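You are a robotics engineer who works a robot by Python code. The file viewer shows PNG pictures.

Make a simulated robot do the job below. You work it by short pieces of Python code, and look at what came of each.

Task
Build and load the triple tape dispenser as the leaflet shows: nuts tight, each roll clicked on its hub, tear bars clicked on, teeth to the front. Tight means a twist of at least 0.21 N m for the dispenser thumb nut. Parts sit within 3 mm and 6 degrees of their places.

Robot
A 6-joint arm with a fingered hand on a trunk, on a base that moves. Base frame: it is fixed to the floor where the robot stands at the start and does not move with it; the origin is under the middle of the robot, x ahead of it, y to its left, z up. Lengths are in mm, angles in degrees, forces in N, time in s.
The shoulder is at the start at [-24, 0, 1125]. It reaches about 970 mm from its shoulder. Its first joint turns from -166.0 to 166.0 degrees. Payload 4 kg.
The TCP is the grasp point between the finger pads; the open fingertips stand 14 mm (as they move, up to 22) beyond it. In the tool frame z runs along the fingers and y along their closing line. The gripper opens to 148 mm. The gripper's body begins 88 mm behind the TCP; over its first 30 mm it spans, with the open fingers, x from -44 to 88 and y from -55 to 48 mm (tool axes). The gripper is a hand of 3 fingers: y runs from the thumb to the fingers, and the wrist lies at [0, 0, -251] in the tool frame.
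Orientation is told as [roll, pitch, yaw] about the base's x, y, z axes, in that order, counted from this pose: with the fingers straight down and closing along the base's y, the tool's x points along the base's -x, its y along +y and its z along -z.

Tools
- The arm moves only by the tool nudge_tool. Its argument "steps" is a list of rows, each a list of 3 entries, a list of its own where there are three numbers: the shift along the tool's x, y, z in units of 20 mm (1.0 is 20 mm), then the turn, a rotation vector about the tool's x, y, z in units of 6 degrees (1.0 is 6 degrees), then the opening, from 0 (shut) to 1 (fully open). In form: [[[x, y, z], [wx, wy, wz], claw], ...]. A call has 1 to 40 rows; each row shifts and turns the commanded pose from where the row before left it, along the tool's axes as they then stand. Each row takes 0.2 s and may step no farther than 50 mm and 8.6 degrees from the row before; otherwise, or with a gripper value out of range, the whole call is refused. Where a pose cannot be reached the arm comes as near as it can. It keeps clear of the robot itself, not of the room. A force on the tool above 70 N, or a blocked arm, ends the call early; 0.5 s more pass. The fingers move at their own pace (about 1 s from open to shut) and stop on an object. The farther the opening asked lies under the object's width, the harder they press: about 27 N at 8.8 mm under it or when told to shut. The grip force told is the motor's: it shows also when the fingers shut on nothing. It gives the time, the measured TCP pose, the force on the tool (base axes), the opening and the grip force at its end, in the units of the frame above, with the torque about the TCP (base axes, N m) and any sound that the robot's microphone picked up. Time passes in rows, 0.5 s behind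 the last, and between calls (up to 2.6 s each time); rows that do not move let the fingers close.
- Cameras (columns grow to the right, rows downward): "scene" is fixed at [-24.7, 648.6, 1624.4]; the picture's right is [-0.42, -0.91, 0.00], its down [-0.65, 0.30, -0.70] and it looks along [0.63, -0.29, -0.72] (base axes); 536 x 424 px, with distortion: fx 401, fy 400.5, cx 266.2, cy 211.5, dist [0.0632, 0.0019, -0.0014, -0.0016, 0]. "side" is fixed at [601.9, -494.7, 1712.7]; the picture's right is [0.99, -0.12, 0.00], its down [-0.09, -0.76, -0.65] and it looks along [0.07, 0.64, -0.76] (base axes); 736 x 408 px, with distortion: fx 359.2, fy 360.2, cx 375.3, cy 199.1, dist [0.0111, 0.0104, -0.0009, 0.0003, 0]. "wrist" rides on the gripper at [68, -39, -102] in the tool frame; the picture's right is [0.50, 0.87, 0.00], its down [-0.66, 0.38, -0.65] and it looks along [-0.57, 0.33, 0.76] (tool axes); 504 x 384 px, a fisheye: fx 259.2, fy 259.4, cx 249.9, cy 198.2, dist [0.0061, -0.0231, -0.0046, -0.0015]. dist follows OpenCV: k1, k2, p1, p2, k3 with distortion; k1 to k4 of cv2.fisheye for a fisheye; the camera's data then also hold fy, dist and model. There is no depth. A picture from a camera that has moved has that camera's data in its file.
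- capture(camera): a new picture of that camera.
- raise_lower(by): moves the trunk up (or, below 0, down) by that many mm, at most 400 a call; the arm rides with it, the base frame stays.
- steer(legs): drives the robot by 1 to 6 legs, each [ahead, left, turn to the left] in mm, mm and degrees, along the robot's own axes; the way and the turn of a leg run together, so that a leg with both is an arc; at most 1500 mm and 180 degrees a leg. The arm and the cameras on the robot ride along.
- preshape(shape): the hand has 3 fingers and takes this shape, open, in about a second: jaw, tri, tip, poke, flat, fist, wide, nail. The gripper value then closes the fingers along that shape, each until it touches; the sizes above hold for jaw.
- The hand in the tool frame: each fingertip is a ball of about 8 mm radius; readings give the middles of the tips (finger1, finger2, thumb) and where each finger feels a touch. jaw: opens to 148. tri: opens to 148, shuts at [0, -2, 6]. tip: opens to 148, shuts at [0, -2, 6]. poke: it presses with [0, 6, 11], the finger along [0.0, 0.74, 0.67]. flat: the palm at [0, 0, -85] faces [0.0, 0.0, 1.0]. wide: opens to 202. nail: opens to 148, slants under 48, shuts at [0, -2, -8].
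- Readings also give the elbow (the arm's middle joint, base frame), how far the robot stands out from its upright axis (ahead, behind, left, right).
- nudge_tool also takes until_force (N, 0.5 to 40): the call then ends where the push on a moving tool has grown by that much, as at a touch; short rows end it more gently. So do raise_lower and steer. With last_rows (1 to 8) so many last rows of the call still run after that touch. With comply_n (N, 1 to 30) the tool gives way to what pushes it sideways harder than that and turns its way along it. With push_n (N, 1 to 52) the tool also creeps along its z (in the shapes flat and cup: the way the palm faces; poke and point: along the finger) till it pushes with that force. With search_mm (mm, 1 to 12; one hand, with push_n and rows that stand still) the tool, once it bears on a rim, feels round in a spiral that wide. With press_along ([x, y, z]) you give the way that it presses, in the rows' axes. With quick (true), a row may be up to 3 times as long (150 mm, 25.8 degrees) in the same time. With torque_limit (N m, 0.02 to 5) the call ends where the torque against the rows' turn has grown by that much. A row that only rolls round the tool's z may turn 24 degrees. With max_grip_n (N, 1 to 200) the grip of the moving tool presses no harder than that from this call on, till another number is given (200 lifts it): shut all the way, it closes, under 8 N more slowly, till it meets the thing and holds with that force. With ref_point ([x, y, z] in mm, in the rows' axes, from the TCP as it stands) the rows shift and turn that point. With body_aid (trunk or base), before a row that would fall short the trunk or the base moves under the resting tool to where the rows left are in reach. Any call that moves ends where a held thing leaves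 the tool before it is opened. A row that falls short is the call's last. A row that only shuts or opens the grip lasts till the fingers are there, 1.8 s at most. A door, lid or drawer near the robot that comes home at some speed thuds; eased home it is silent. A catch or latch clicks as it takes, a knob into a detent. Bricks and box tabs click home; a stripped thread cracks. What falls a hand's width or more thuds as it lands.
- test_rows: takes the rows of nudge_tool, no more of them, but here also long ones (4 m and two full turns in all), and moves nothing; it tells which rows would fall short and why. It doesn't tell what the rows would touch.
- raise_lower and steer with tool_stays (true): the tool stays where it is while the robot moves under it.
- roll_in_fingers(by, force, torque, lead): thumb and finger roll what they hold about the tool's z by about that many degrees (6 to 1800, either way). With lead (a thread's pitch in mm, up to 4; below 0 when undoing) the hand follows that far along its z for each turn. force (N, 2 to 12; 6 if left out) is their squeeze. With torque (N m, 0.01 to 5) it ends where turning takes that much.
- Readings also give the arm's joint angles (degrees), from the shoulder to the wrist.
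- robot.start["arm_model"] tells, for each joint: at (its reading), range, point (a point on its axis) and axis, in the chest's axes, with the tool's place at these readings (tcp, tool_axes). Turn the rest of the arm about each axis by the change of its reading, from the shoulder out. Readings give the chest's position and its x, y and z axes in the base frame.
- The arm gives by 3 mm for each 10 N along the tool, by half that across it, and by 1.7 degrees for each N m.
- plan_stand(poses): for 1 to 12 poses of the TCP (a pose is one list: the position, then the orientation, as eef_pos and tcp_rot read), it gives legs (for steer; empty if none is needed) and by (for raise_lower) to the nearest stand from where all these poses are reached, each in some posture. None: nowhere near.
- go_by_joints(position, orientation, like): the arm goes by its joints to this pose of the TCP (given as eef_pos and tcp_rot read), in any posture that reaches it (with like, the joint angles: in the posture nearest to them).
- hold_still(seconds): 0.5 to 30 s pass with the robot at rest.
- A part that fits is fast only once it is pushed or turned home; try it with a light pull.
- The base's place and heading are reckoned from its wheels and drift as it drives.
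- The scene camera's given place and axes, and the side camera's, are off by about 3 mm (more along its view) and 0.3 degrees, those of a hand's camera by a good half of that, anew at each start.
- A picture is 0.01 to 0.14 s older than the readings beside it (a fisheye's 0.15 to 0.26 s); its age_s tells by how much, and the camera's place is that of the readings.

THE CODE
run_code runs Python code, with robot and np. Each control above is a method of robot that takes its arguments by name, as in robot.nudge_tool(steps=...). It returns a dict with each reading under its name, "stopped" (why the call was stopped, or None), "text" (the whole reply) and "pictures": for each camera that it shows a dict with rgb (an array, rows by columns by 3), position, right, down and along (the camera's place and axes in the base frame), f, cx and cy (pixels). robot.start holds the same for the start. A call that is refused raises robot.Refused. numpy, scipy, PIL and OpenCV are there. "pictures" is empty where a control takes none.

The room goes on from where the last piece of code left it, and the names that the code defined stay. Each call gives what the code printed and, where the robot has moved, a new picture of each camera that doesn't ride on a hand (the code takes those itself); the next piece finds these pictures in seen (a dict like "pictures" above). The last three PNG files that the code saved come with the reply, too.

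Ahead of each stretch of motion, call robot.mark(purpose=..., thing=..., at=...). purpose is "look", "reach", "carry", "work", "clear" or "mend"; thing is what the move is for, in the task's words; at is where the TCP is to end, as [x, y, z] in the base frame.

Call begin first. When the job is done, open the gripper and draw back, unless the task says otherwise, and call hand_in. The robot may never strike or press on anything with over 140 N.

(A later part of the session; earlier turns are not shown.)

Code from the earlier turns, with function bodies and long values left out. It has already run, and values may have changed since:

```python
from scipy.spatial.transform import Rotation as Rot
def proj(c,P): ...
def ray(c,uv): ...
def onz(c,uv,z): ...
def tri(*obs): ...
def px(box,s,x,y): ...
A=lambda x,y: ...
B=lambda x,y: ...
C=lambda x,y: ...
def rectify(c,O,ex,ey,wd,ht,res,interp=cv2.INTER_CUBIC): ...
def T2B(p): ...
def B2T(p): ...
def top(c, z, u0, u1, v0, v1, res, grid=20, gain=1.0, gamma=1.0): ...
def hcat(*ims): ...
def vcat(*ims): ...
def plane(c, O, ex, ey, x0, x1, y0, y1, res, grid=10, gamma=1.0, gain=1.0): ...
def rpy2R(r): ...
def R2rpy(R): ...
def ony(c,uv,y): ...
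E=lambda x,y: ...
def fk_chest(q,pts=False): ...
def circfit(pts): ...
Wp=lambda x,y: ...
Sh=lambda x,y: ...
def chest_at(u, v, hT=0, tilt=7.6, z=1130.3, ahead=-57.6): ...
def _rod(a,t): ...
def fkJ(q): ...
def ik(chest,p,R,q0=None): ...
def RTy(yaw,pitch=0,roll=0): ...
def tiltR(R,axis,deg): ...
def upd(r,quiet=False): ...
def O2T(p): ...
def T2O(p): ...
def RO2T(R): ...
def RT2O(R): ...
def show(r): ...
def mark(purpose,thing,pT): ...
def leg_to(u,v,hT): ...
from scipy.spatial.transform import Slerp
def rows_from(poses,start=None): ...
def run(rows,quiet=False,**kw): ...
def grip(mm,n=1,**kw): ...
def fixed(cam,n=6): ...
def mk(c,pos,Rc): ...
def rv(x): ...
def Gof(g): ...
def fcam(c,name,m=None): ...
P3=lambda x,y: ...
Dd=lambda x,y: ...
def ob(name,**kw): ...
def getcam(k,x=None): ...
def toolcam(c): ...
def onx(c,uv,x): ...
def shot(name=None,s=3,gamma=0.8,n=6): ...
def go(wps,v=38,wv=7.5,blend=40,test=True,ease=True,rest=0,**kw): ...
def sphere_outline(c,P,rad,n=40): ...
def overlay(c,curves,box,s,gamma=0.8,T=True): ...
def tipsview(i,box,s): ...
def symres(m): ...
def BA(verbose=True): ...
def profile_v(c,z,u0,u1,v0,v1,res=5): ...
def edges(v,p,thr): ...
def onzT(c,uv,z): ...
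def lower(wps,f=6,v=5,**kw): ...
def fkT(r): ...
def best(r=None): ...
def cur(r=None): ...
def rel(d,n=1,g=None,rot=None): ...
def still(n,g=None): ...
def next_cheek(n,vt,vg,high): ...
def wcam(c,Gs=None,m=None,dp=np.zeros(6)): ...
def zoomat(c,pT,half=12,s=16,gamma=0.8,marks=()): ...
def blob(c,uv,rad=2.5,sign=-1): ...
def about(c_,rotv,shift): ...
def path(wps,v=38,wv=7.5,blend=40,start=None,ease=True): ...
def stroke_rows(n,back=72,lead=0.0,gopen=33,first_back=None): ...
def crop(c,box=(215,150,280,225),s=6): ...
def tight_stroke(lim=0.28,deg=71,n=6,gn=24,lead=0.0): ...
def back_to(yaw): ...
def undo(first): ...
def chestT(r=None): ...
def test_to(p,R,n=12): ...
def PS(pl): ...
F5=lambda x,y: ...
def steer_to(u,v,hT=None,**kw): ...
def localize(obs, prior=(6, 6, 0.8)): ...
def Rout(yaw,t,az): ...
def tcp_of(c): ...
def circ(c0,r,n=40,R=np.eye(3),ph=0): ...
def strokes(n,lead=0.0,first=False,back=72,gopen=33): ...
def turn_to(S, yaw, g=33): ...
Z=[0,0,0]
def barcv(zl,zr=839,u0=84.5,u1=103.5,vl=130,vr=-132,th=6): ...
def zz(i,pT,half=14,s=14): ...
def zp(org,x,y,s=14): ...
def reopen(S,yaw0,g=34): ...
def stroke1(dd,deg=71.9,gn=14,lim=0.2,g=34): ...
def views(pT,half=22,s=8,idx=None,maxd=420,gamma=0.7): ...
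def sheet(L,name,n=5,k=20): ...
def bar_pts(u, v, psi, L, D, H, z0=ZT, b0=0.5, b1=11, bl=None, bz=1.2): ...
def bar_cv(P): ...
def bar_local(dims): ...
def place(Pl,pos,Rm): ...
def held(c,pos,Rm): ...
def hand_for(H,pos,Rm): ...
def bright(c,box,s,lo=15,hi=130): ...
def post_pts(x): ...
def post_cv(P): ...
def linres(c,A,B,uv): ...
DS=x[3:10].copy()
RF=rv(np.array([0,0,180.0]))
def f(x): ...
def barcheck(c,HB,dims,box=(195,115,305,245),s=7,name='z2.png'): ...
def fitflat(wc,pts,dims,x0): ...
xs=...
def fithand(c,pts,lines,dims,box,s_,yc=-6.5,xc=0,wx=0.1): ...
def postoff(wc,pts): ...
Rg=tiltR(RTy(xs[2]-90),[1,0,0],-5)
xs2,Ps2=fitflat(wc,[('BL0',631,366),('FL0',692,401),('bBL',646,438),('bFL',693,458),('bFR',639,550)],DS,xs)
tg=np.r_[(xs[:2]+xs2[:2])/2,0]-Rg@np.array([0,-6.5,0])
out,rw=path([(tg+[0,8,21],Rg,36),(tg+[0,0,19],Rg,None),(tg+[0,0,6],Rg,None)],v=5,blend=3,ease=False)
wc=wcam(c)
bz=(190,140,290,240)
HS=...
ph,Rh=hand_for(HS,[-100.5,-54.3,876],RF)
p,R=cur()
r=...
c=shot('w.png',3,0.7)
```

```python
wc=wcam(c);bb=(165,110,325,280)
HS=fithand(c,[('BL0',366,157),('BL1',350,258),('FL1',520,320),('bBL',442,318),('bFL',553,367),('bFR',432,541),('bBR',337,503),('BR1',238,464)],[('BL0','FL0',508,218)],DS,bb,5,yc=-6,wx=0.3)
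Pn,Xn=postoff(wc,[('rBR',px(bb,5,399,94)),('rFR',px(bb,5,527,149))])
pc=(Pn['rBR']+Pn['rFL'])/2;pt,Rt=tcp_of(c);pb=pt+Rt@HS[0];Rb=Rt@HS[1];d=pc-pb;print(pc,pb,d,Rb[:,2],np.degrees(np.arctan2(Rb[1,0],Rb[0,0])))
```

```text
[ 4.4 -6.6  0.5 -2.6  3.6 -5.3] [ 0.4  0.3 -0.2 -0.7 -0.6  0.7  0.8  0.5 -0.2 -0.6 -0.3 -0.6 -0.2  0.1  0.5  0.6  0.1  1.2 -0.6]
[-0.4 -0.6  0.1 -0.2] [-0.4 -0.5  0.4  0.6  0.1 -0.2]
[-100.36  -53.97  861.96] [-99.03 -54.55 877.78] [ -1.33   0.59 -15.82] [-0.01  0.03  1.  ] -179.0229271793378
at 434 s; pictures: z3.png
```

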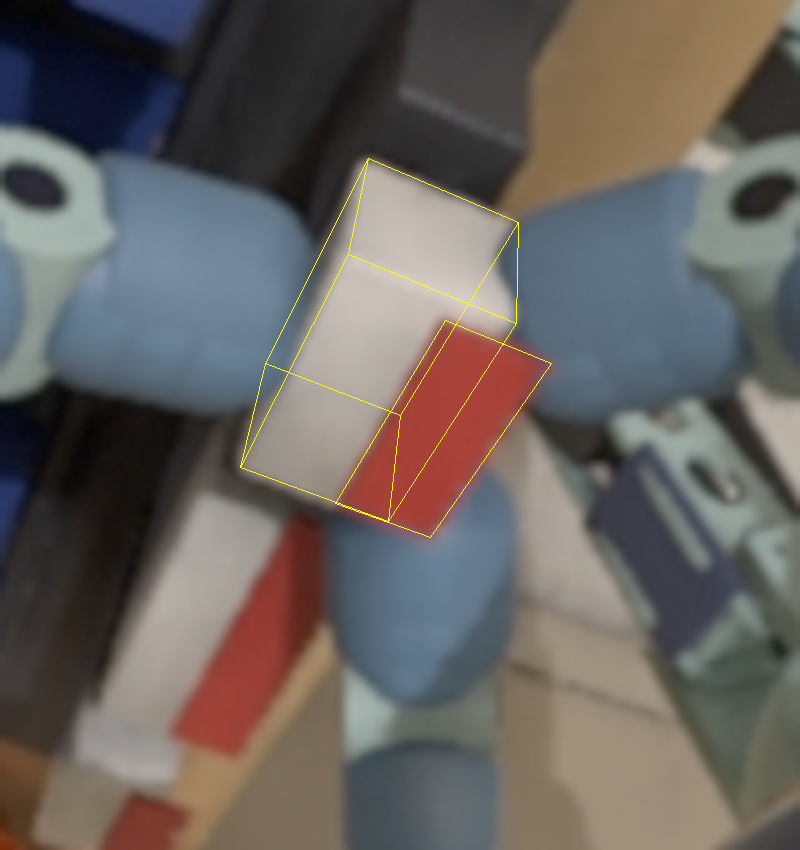

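```python
ph,Rh=hand_for(HS,[pc[0]+0.2,pc[1]-0.2,872.5],RF);ph=ph+(cur()[0]-pt);print(ph,R2rpy(Rh))
mark('carry','short tear bar onto the right post',ph-[0,0,10])
r=go([(ph,Rh,None)],v=4,wv=2,rest=1,ease=False)
p,R=cur();down=[float(x) for x in R.T@np.array([0,0,-1.])]
r=run(rel([0,0,-5],4)+still(4),push_n=4,press_along=down)
c=shot('w.png',3,0.7);barcheck(c,HS,DS,box=(165,110,325,280),s=5)
```

```text
[-106.55  -49.4   872.94] [-2.44 -3.68 84.75]
t 434.6 T pos [-107.1  -49.3  872.1] rpy [-2.3 -3.7 84.8] F(T) [-0.8 -0.4 -0.1] M(T) [0.   0.01 0.02] w 21.2 grip 5.1 stop: None
   tips [[13.8, 8.0, -9.0], [-15.5, 8.9, -9.2], [0.3, -20.2, -8.8]] q [37.5, 20.7, 0.0, 136.5, 28.7, 19.1, 118.3] {'touch': [[13.0, 2.9, -7.7], [-13.6, 4.9, -7.7], [1.4, -13.6, -8.7]], "joints allow a turn about the tool's z of": [50.0, -290.0], 'stops so far': 1}
t 436.4 T pos [-108.2  -49.2  870.4] rpy [-2.5 -3.7 84.8] F(T) [-1.  -0.5  4.3] M(T) [-0.02 -0.03  0.05] w 21.1 grip 7.2 stop: None
   tips [[13.8, 8.0, -9.0], [-14.0, 8.4, -9.3], [-0.5, -18.6, -8.8]] q [37.5, 21.0, 0.0, 136.7, 29.6, 18.6, 117.5] {'mean force': [-0.88, -1.49, 4.93], 'touch': [[12.1, 0.9, -3.4], [-15.4, 4.4, -9.6], [1.0, -13.9, -8.1]], "joints allow a turn about the tool's z of": [50.0, -290.0], 'stops so far': 1}
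shot 83 6 cam [614.3  56.5 970. ]
bar in T [-102.2  -53.9  870.1] [-0.  0.  1.] 180.0
at 436 s; pictures: scene, side, w.png, z2.png
```

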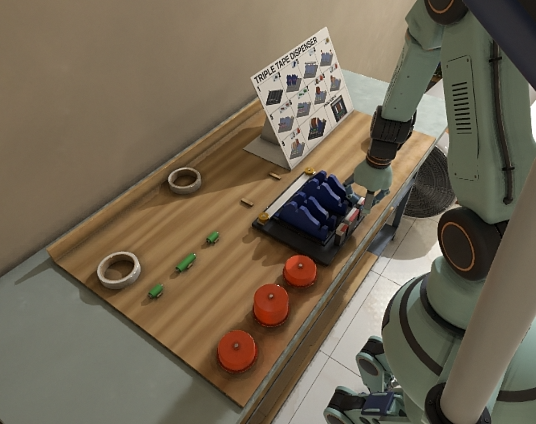

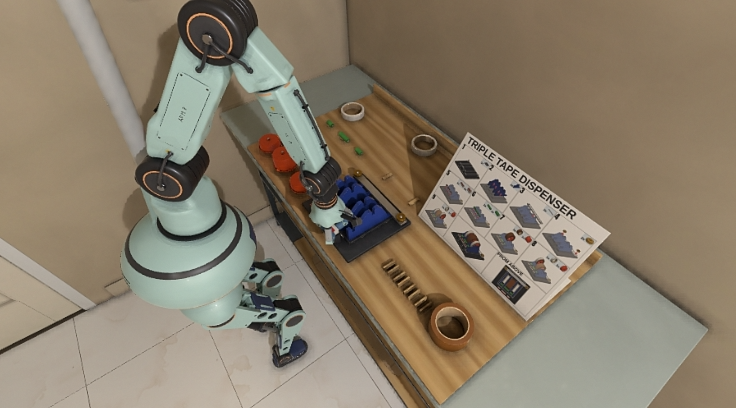

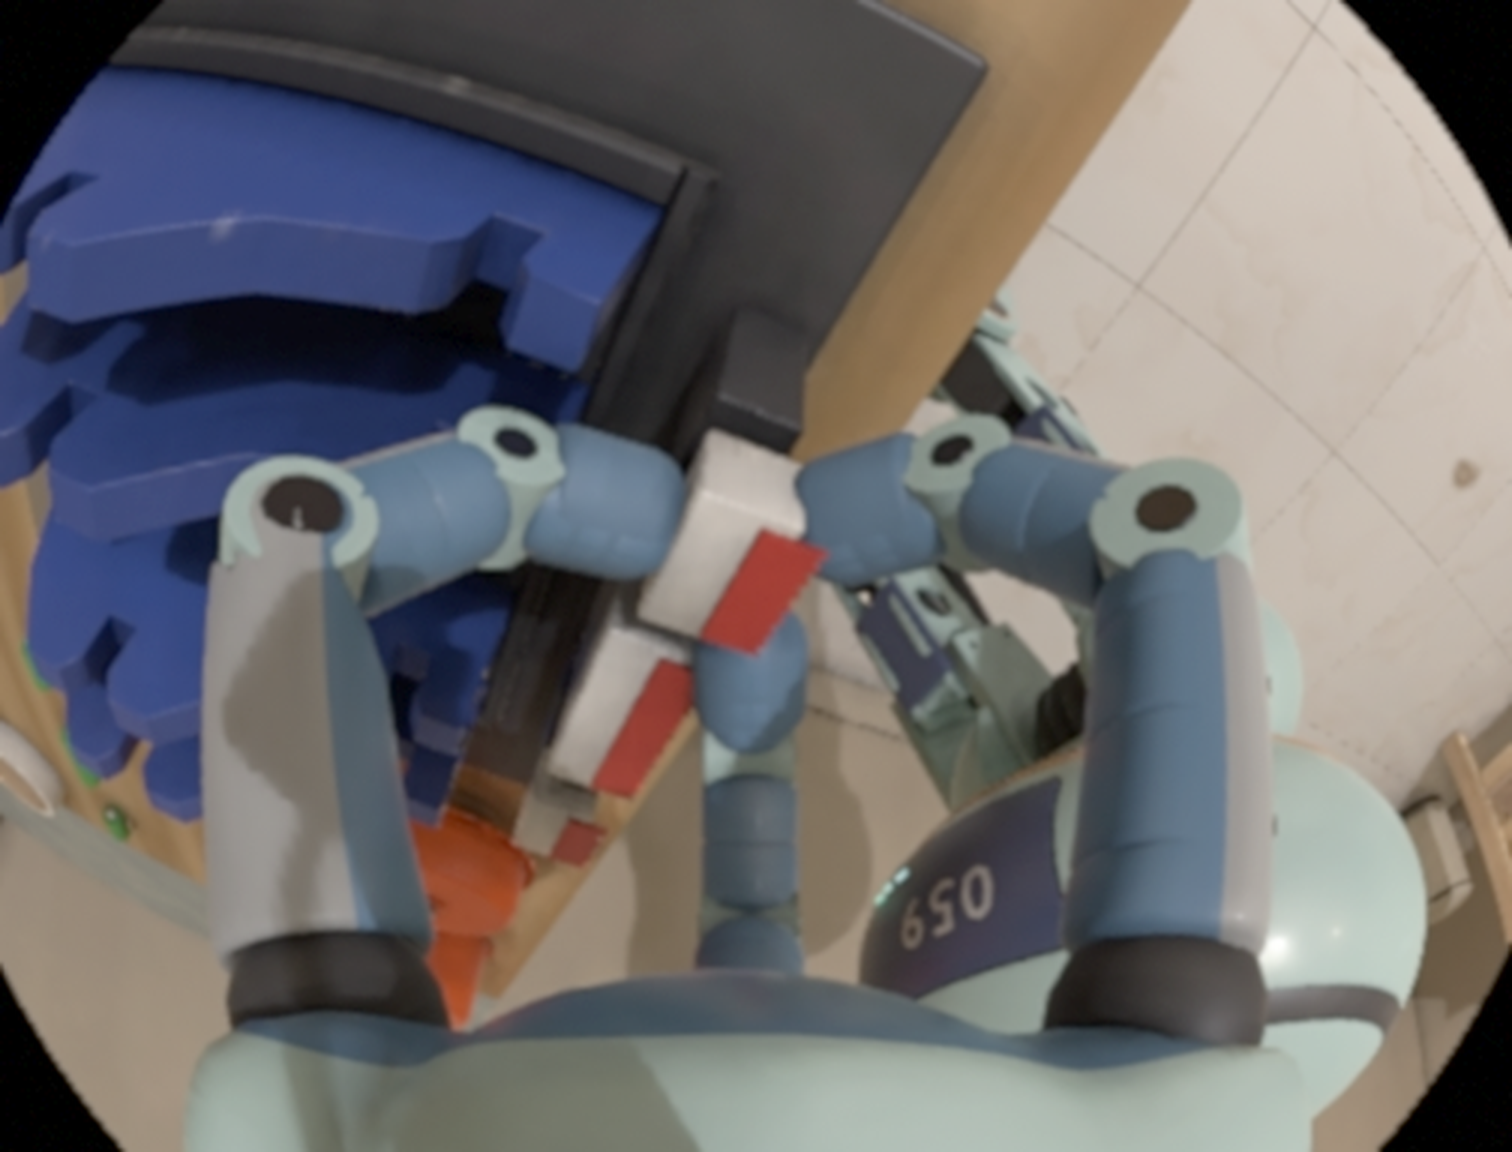

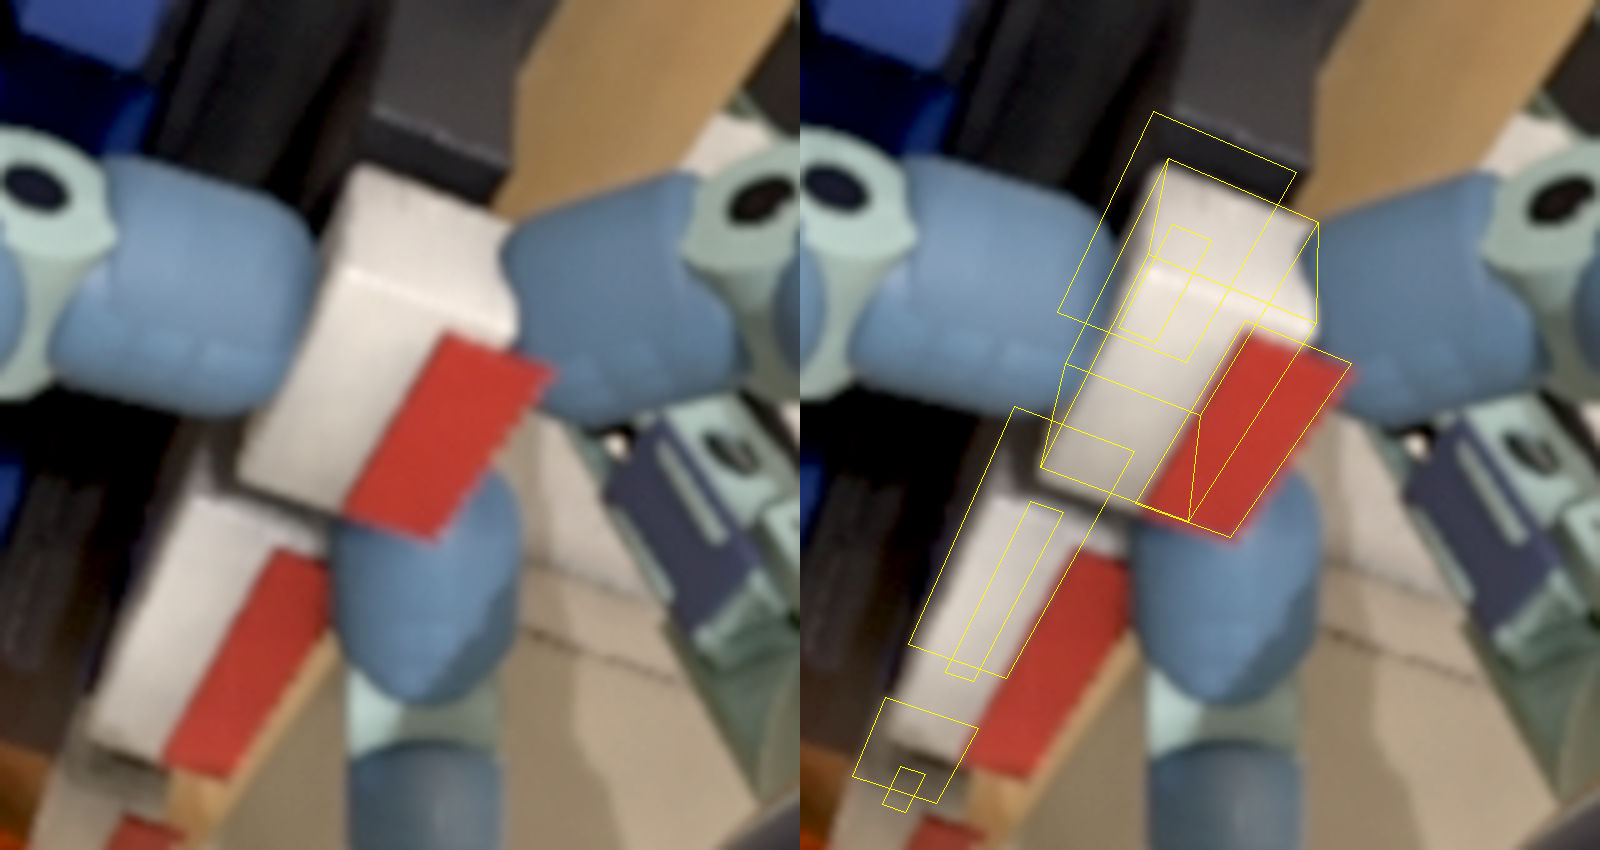

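```python
wc=wcam(c)
HS=fithand(c,[('BL0',361,163),('BL1',350,268),('FL1',520,333),('bBL',446,329),('bFL',558,372),('bFR',436,546),('bBR',340,510),('BR1',238,472)],[('BL0','FL0',508,222)],DS,bb,5,yc=-6,wx=0.3)
Pn,Xn=postoff(wc,[('rBR',px(bb,5,373,108)),('rFR',px(bb,5,512,166))])
pc=(Pn['rBR']+Pn['rFL'])/2;pt,Rt=tcp_of(c);pb=pt+Rt@HS[0];Rb=Rt@HS[1];d=pc-pb;print(pc,pb,d,Rb[:,2],np.degrees(np.arctan2(Rb[1,0],Rb[0,0])))
```

```text
[ 4.6 -6.9 -0.5 -0.7  4.4 -5.6] [ 0.7  0.2 -0.2 -0.2 -0.1 -0.3  0.4  0.4 -0.6 -0.1 -0.5 -0.7 -0.4  0.2  0.7  0.9  0.2  1.2 -0.7]
[-1.3 -1.1  0.  -0.2] [-0.3 -0.3  0.3  0.3  0.  -0.2]
[-101.29  -54.54  862.  ] [-101.94  -54.16  871.15] [ 0.64 -0.38 -9.16] [-0.03  0.02  1.  ] -179.85299977472152
at 436 s; pictures: z3.png
```

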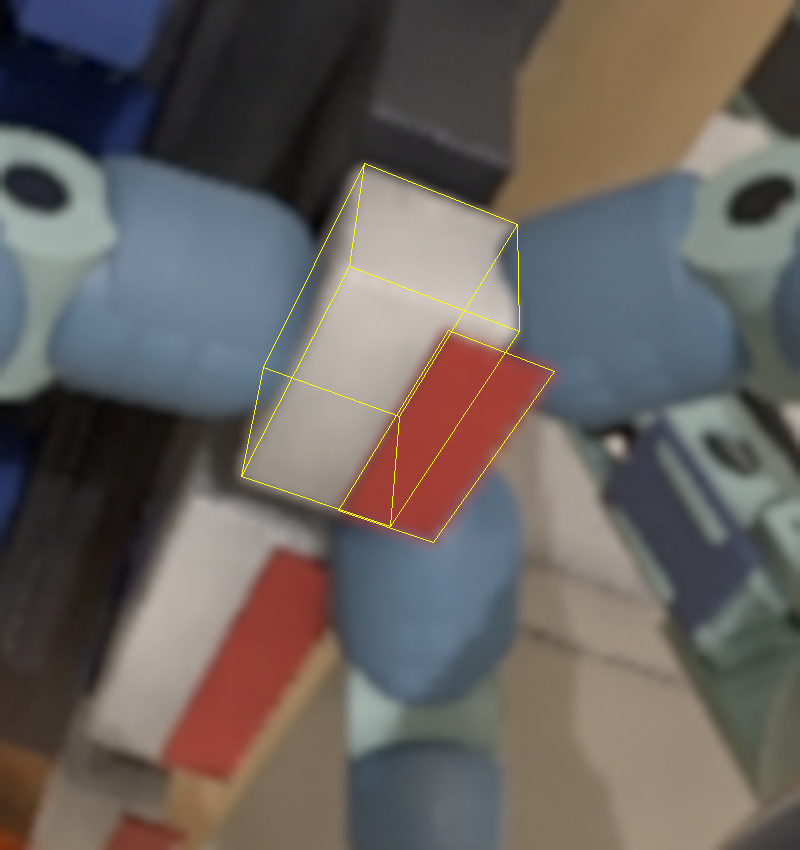

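```python
r=run(rel([1.2,-1.0,0],3)+still(6),push_n=3,press_along=down)
c=shot('w.png',3,0.7);barcheck(c,HS,DS,box=(165,110,325,280),s=5)
```

```text
t 438.4 T pos [-107.   -49.9  870.2] rpy [-2.5 -3.7 84.9] F(T) [-3.5 -0.7  4. ] M(T) [ 0.01 -0.05  0.08] w 20.9 grip 6.9 stop: None
   tips [[13.8, 8.0, -9.0], [-14.0, 8.4, -9.3], [-0.5, -18.6, -8.8]] q [37.5, 21.2, 0.0, 136.3, 29.2, 18.9, 117.8] {'mean force': [-2.63, -2.45, 3.03], 'touch': [[12.4, 1.1, -4.3], [-17.8, 5.8, -9.6], [1.2, -14.0, -8.9]], "joints allow a turn about the tool's z of": [50.0, -290.0], 'stops so far': 1}
shot 84 6 cam [616.6  56.3 970.5]
bar in T [-100.6  -55.   871.2] [-0.03  0.01  1.  ] -179.7
at 438 s; pictures: scene, side, w.png, z2.png
```

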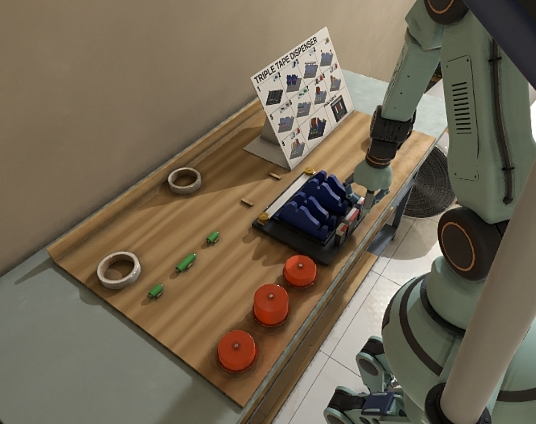

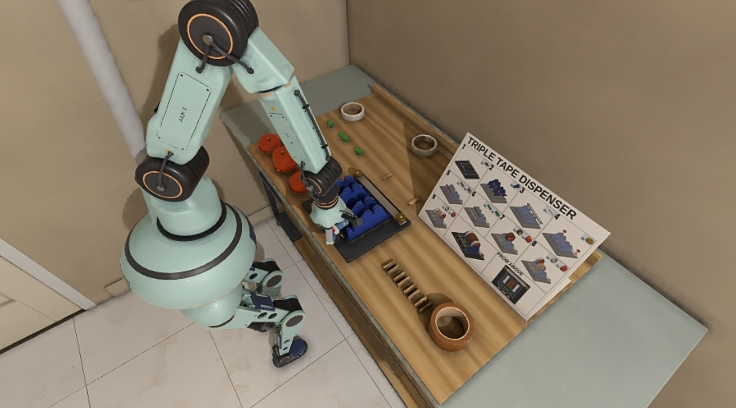

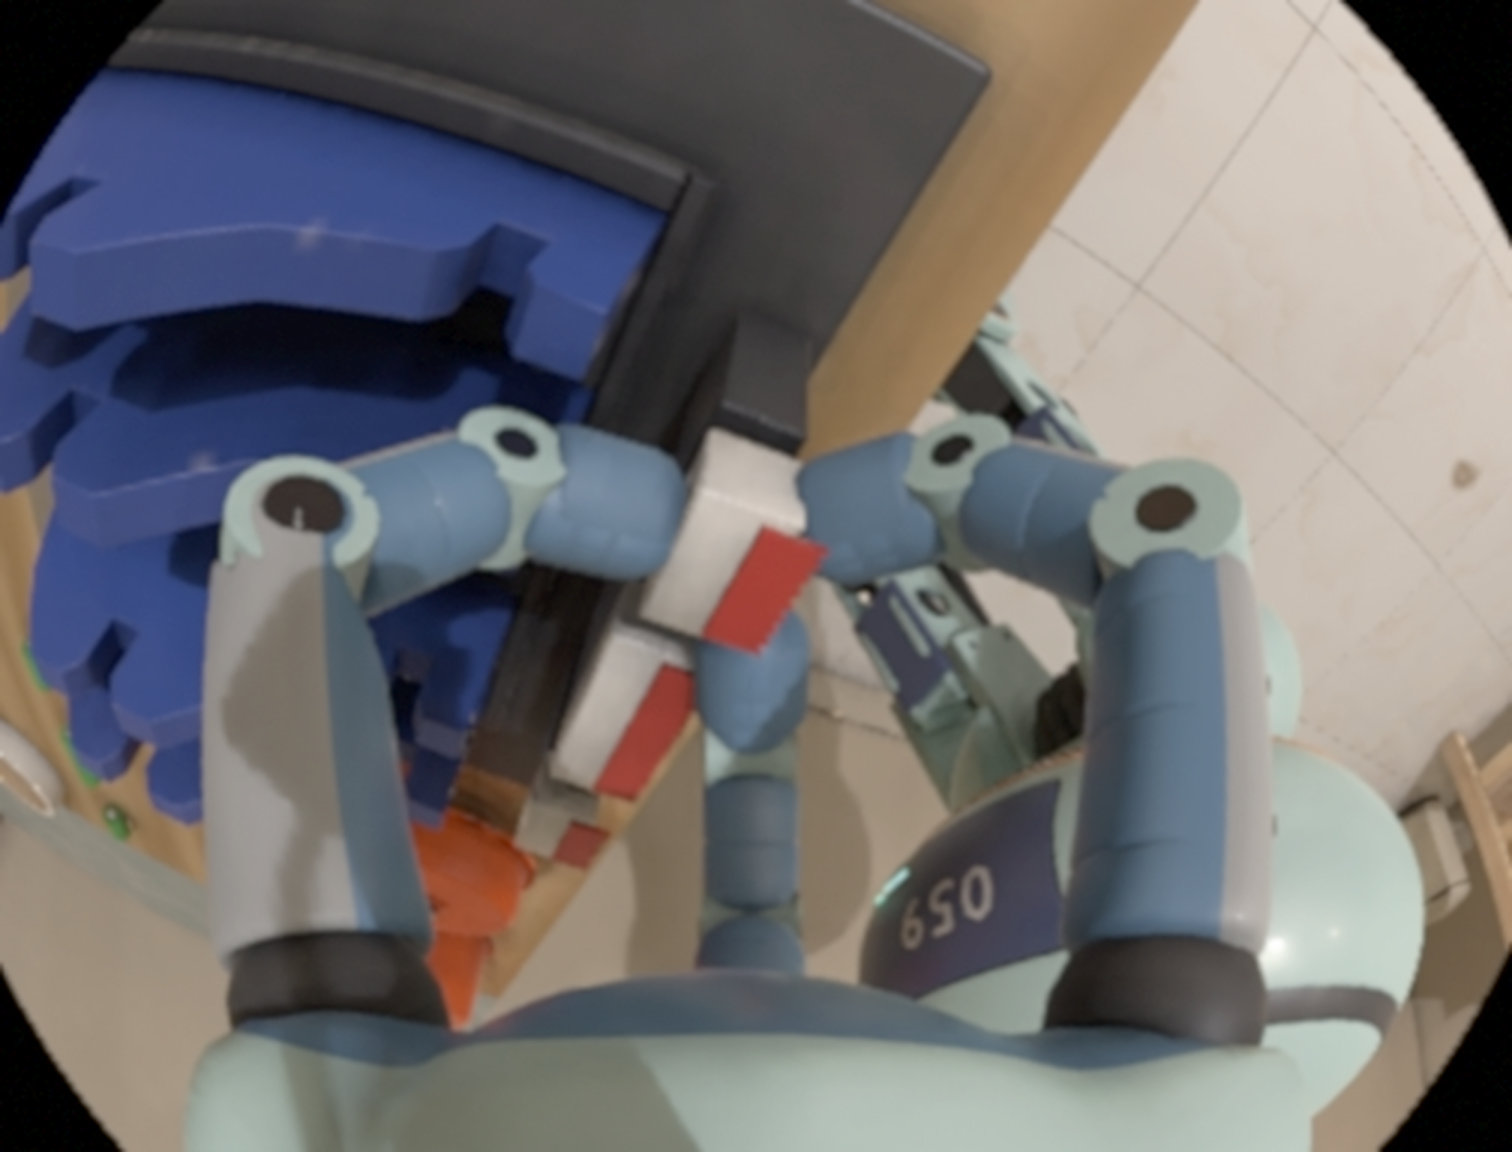

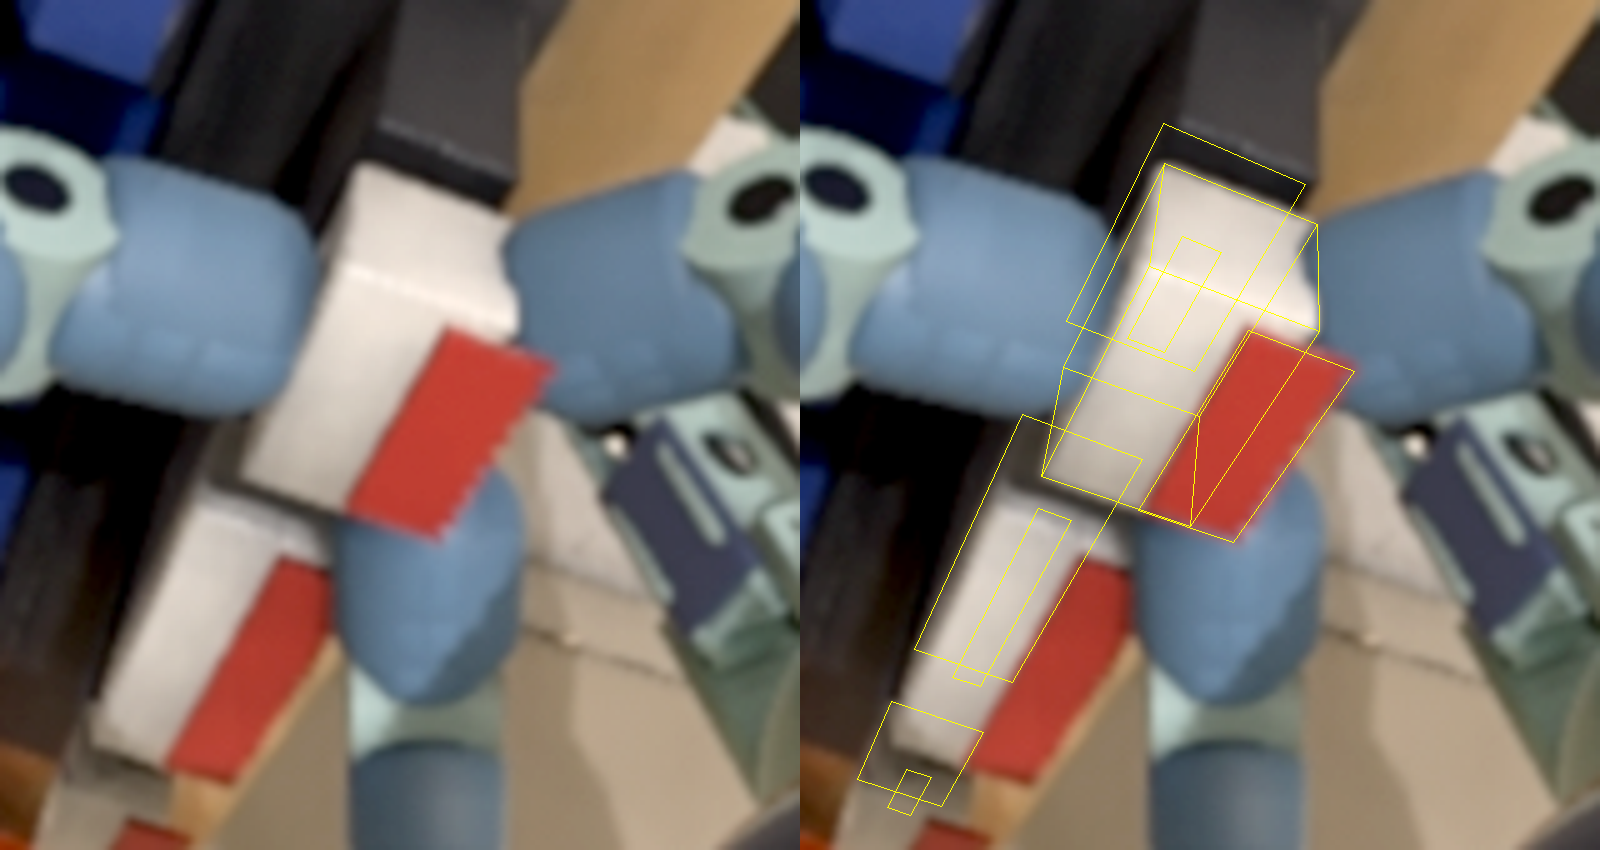

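```python
p,R=cur();cb=p+R@HS[0]
pn,Rn=about(cb,[0,0,5],np.array([-0.8,0.4,0.8]))
r=run(rows_from([((p+pn)/2,Slerp([0,1],Rot.from_matrix([R,Rn]))(0.5).as_matrix(),0),(pn,Rn,0)])+still(1),max_grip_n=10)
p,R=cur();down=[float(x) for x in R.T@np.array([0,0,-1.])]
r=run(still(8),push_n=6,press_along=down)
c=shot('w.png',3,0.7);barcheck(c,HS,DS,box=(165,110,325,280),s=5)
```

```text
t 439.3 T pos [-107.4  -50.   870.5] rpy [-2.7 -3.5 90. ] F(T) [0.2 0.3 0. ] M(T) [-0.03 -0.03  0.01] w 21.5 grip 7.2 stop: None
   tips [[13.8, 8.0, -9.0], [-15.6, 8.4, -8.5], [-0.5, -18.6, -8.8]] q [37.6, 21.1, 0.0, 136.4, 29.1, 18.9, 112.8] {'touch': [[12.1, 1.2, -3.3], [-10.9, 2.7, -8.7], [1.6, -14.0, -8.1]], "joints allow a turn about the tool's z of": [60.0, -280.0], 'stops so far': 1}
t 441.3 T pos [-106.4  -51.   868.9] rpy [-2.8 -3.4 89.6] F(T) [ 0.1 -0.4  5.4] M(T) [-0.05 -0.02 -0.02] w 21.7 grip 9.8 stop: None
   tips [[13.6, 7.9, -9.2], [-15.6, 8.4, -8.5], [-0.4, -19.7, -10.6]] q [37.6, 21.4, 0.0, 136.4, 29.8, 18.5, 112.2] {'mean force': [0.15, -0.25, 4.69], 'touch': [[11.0, 0.7, -4.3], [-12.1, 3.2, -9.0], [1.7, -14.2, -7.3]], "joints allow a turn about the tool's z of": [60.0, -280.0], 'stops so far': 1}
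shot 85 6 cam [619.7  61.2 968.8]
bar in T [-99.9 -55.4 869.6] [-0.04  0.02  1.  ] -174.8
at 441 s; pictures: scene, side, w.png, z2.png
```

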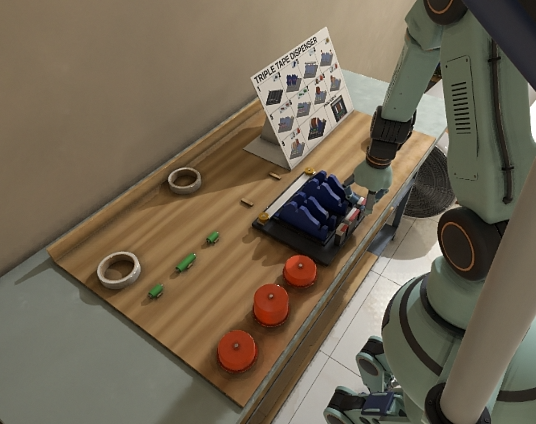

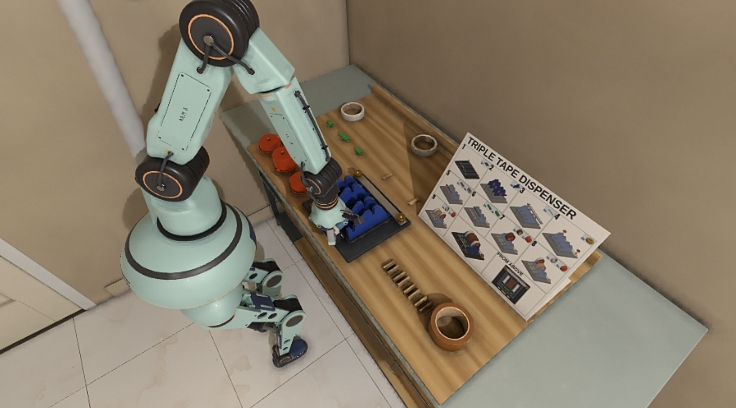

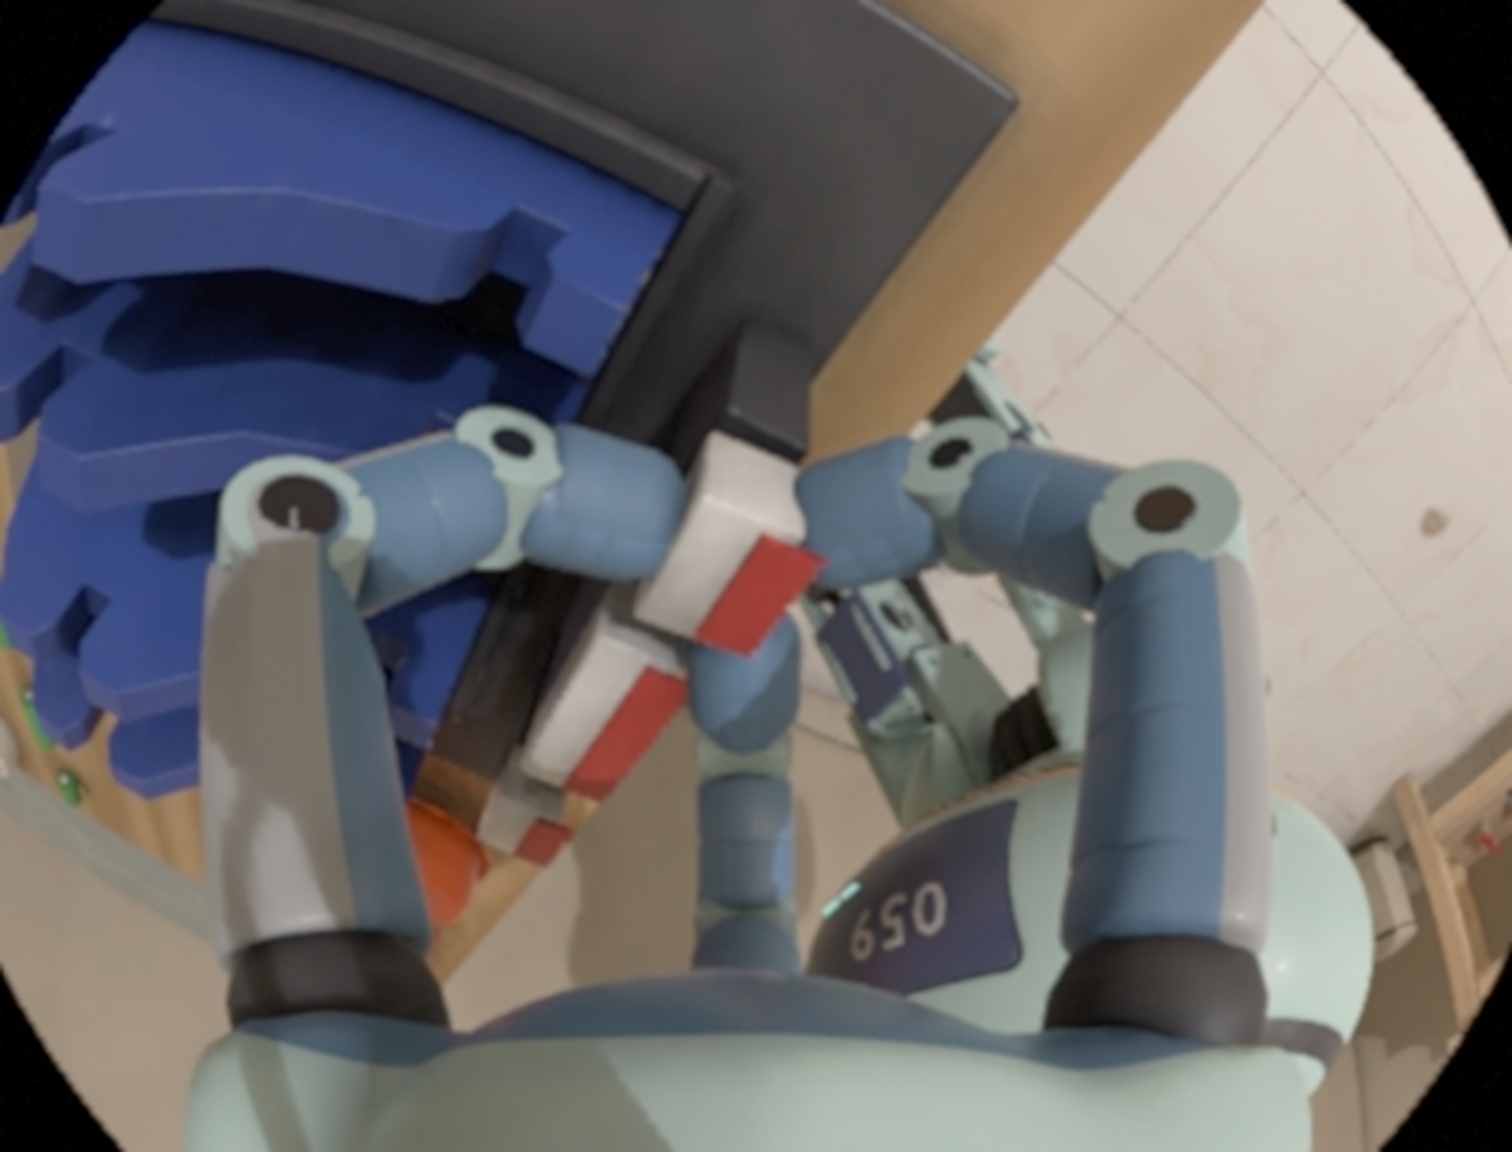

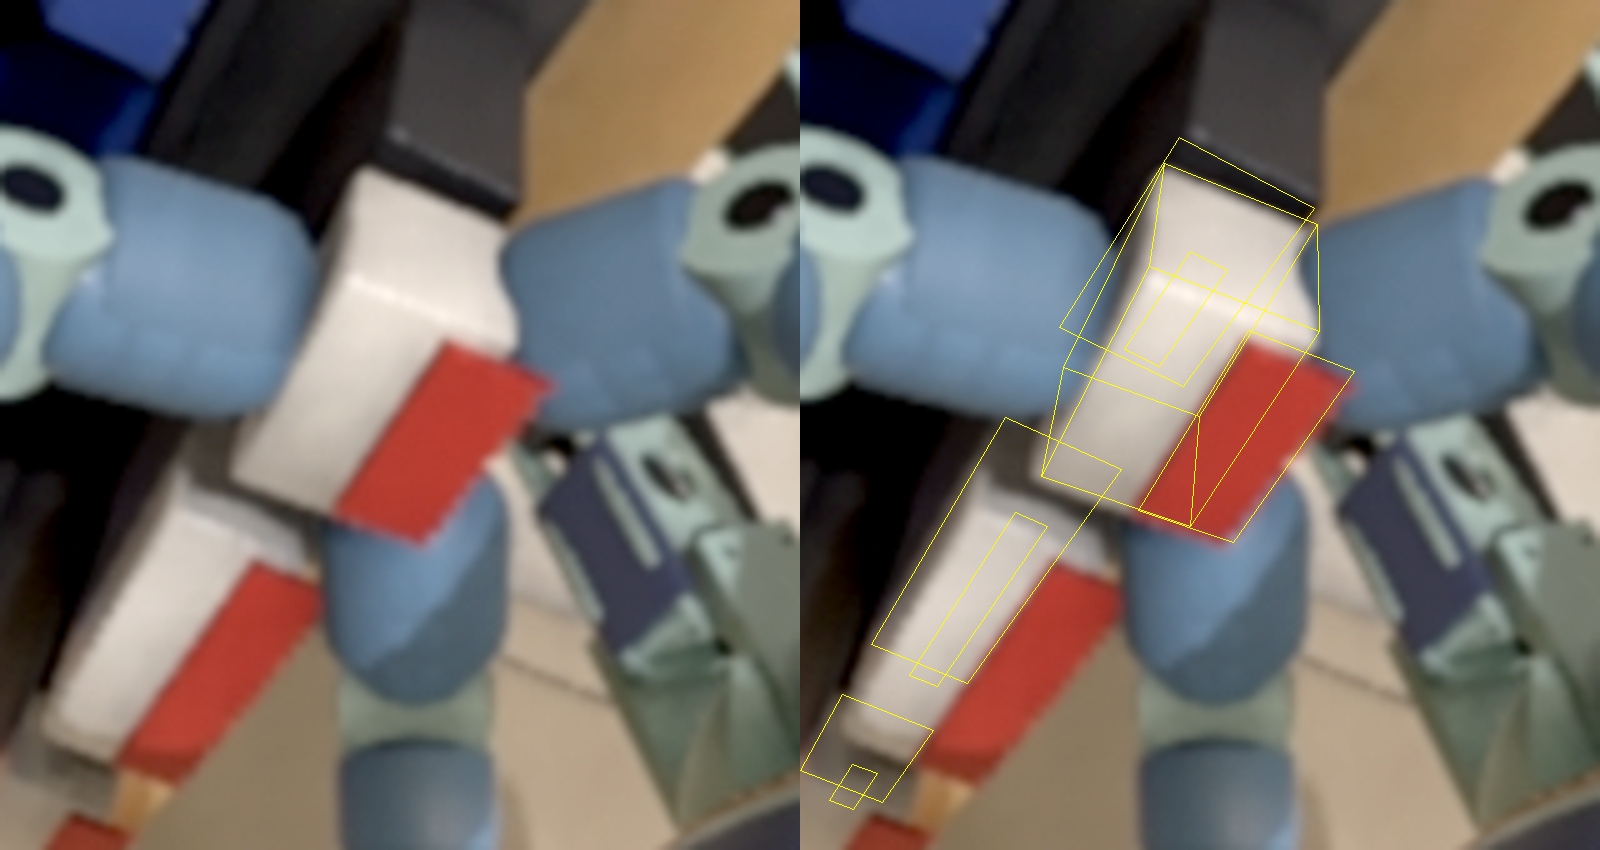

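```python
wc=wcam(c)
HS=fithand(c,[('BL0',364,168),('BL1',354,277),('FL1',519,346),('bBL',444,339),('bFL',555,385),('bFR',424,550),('bBR',330,512),('BR1',230,473)],[('BL0','FL0',506,228)],DS,bb,5,yc=-6.5,wx=0.3)
Pn,Xn=postoff(wc,[('rBR',px(bb,5,393,130)),('rFR',px(bb,5,524,198))])
pc=(Pn['rBR']+Pn['rFL'])/2;pt,Rt=tcp_of(c);pb=pt+Rt@HS[0];Rb=Rt@HS[1];d=pc-pb;print(pc,pb,d,Rb[:,2],np.degrees(np.arctan2(Rb[1,0],Rb[0,0])))
```

```text
[ 4.3 -7.2 -0.8 -0.1  5.5 -3.2] [ 0.6  0.  -0.5 -0.4 -0.1 -0.4  0.8  0.6 -0.6 -0.1 -0.3 -0.7 -0.3  0.2  0.6  0.6 -0.2  1.1 -0.5]
[-0.5 -1.3  0.  -0.3] [-0.4 -0.3  0.5  0.4  0.  -0.2]
[-100.51  -54.68  861.93] [-99.67 -55.14 869.95] [-0.84  0.46 -8.02] [-0.05  0.04  1.  ] -177.15212339935684
at 441 s; pictures: z3.png
```

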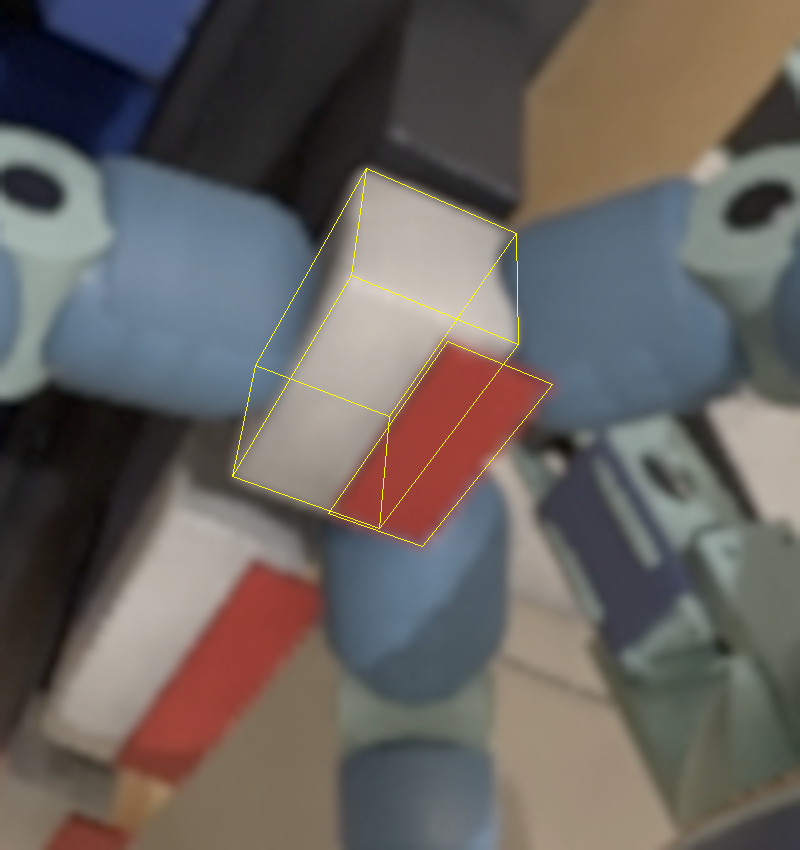

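```python
p,R=cur();cb=p+R@HS[0]
pn,Rn=about(cb,[2.2,2.6,0],np.array([-0.7,0.2,0.8]))
r=run(rows_from([(pn,Rn,0)])+still(1),max_grip_n=12)
p,R=cur();down=[float(x) for x in R.T@np.array([0,0,-1.])]
mark('work','click the short tear bar onto the right post',p+[0,0,-8])
r=run(still(8),push_n=12,press_along=down,search_mm=2)
print(r['text'][-400:])
c=shot('w.png',3,0.7);barcheck(c,HS,DS,box=(165,110,325,280),s=5)
```

```text
t 442.2 T pos [-107.4  -50.7  869.1] rpy [-0.2 -5.7 89.5] F(T) [-1.  -0.5  3.6] M(T) [-0.01  0.   -0.02] w 21.5 grip 11.9 stop: None
   tips [[12.8, 6.9, -9.3], [-15.1, 7.3, -9.4], [-0.2, -19.9, -8.9]] q [37.7, 22.4, 0.0, 133.8, 24.0, 23.0, 118.1] {'touch': [[10.9, 1.0, -3.5], [-12.0, 2.5, -8.7], [2.2, -14.8, -6.8]], "joints allow a turn about the tool's z of": [50.0, -290.0], 'stops so far': 1}
t 448.5 T pos [-107.1  -49.8  862. ] rpy [-0.7 -6.  89.3] F(T) [0.1 0.3 2.7] M(T) [-0.05 -0.04 -0.08] w 21.5 grip 11.3 stop: stopped in row 8: it sank and bears again, or is held from two sides; the commanded pose is now the measured one
   tips [[11.0, 7.1, -10.0], [-14.5, 6.4, -9.1], [0.2, -20.0, -9.5]] q [38.0, 23.6, 0.0, 133.9, 27.1, 22.0, 114.9] {'mean force': [-0.23, -0.33, 4.55], 'touch': [[11.6, 0.6, -3.9], [-11.5, 1.9, -10.0], [0.8, -14.4, -9.4]], "joints allow a turn about the tool's z of": [60.0, -280.0], 'the tool went since the first touch': [-0.3, 0.8, -7.3], 'heard': 'snap', 'stops so far': 1, 'stopped in row 8': 'it sank and bears again, or is held from two sides; the commanded pose is now the measured one'}
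runk travel left (down, up): [-275.0, 42.0]
robot x, y, heading: [237.9, 157.4, 27.8]
stands out: [329.0, 278.0, 334.0, 296.0]
chest position: [190.2, 132.1, 1128.9]
chest axes: [[0.8768, 0.4624, -0.1322], [-0.4665, 0.8845, -0.0001], [0.1169, 0.0618, 0.9912]]
heard: snap
stops so far: 1
stopped in row 8: it sank and bears again, or is held from two sides; the commanded pose is now the measured one
shot 86 6 cam [623.7  60.  957.3]
bar in T [-100.1  -53.9  862.7] [-0.02 -0.01  1.  ] -177.6
at 449 s; pictures: scene, side, w.png, z2.png
```

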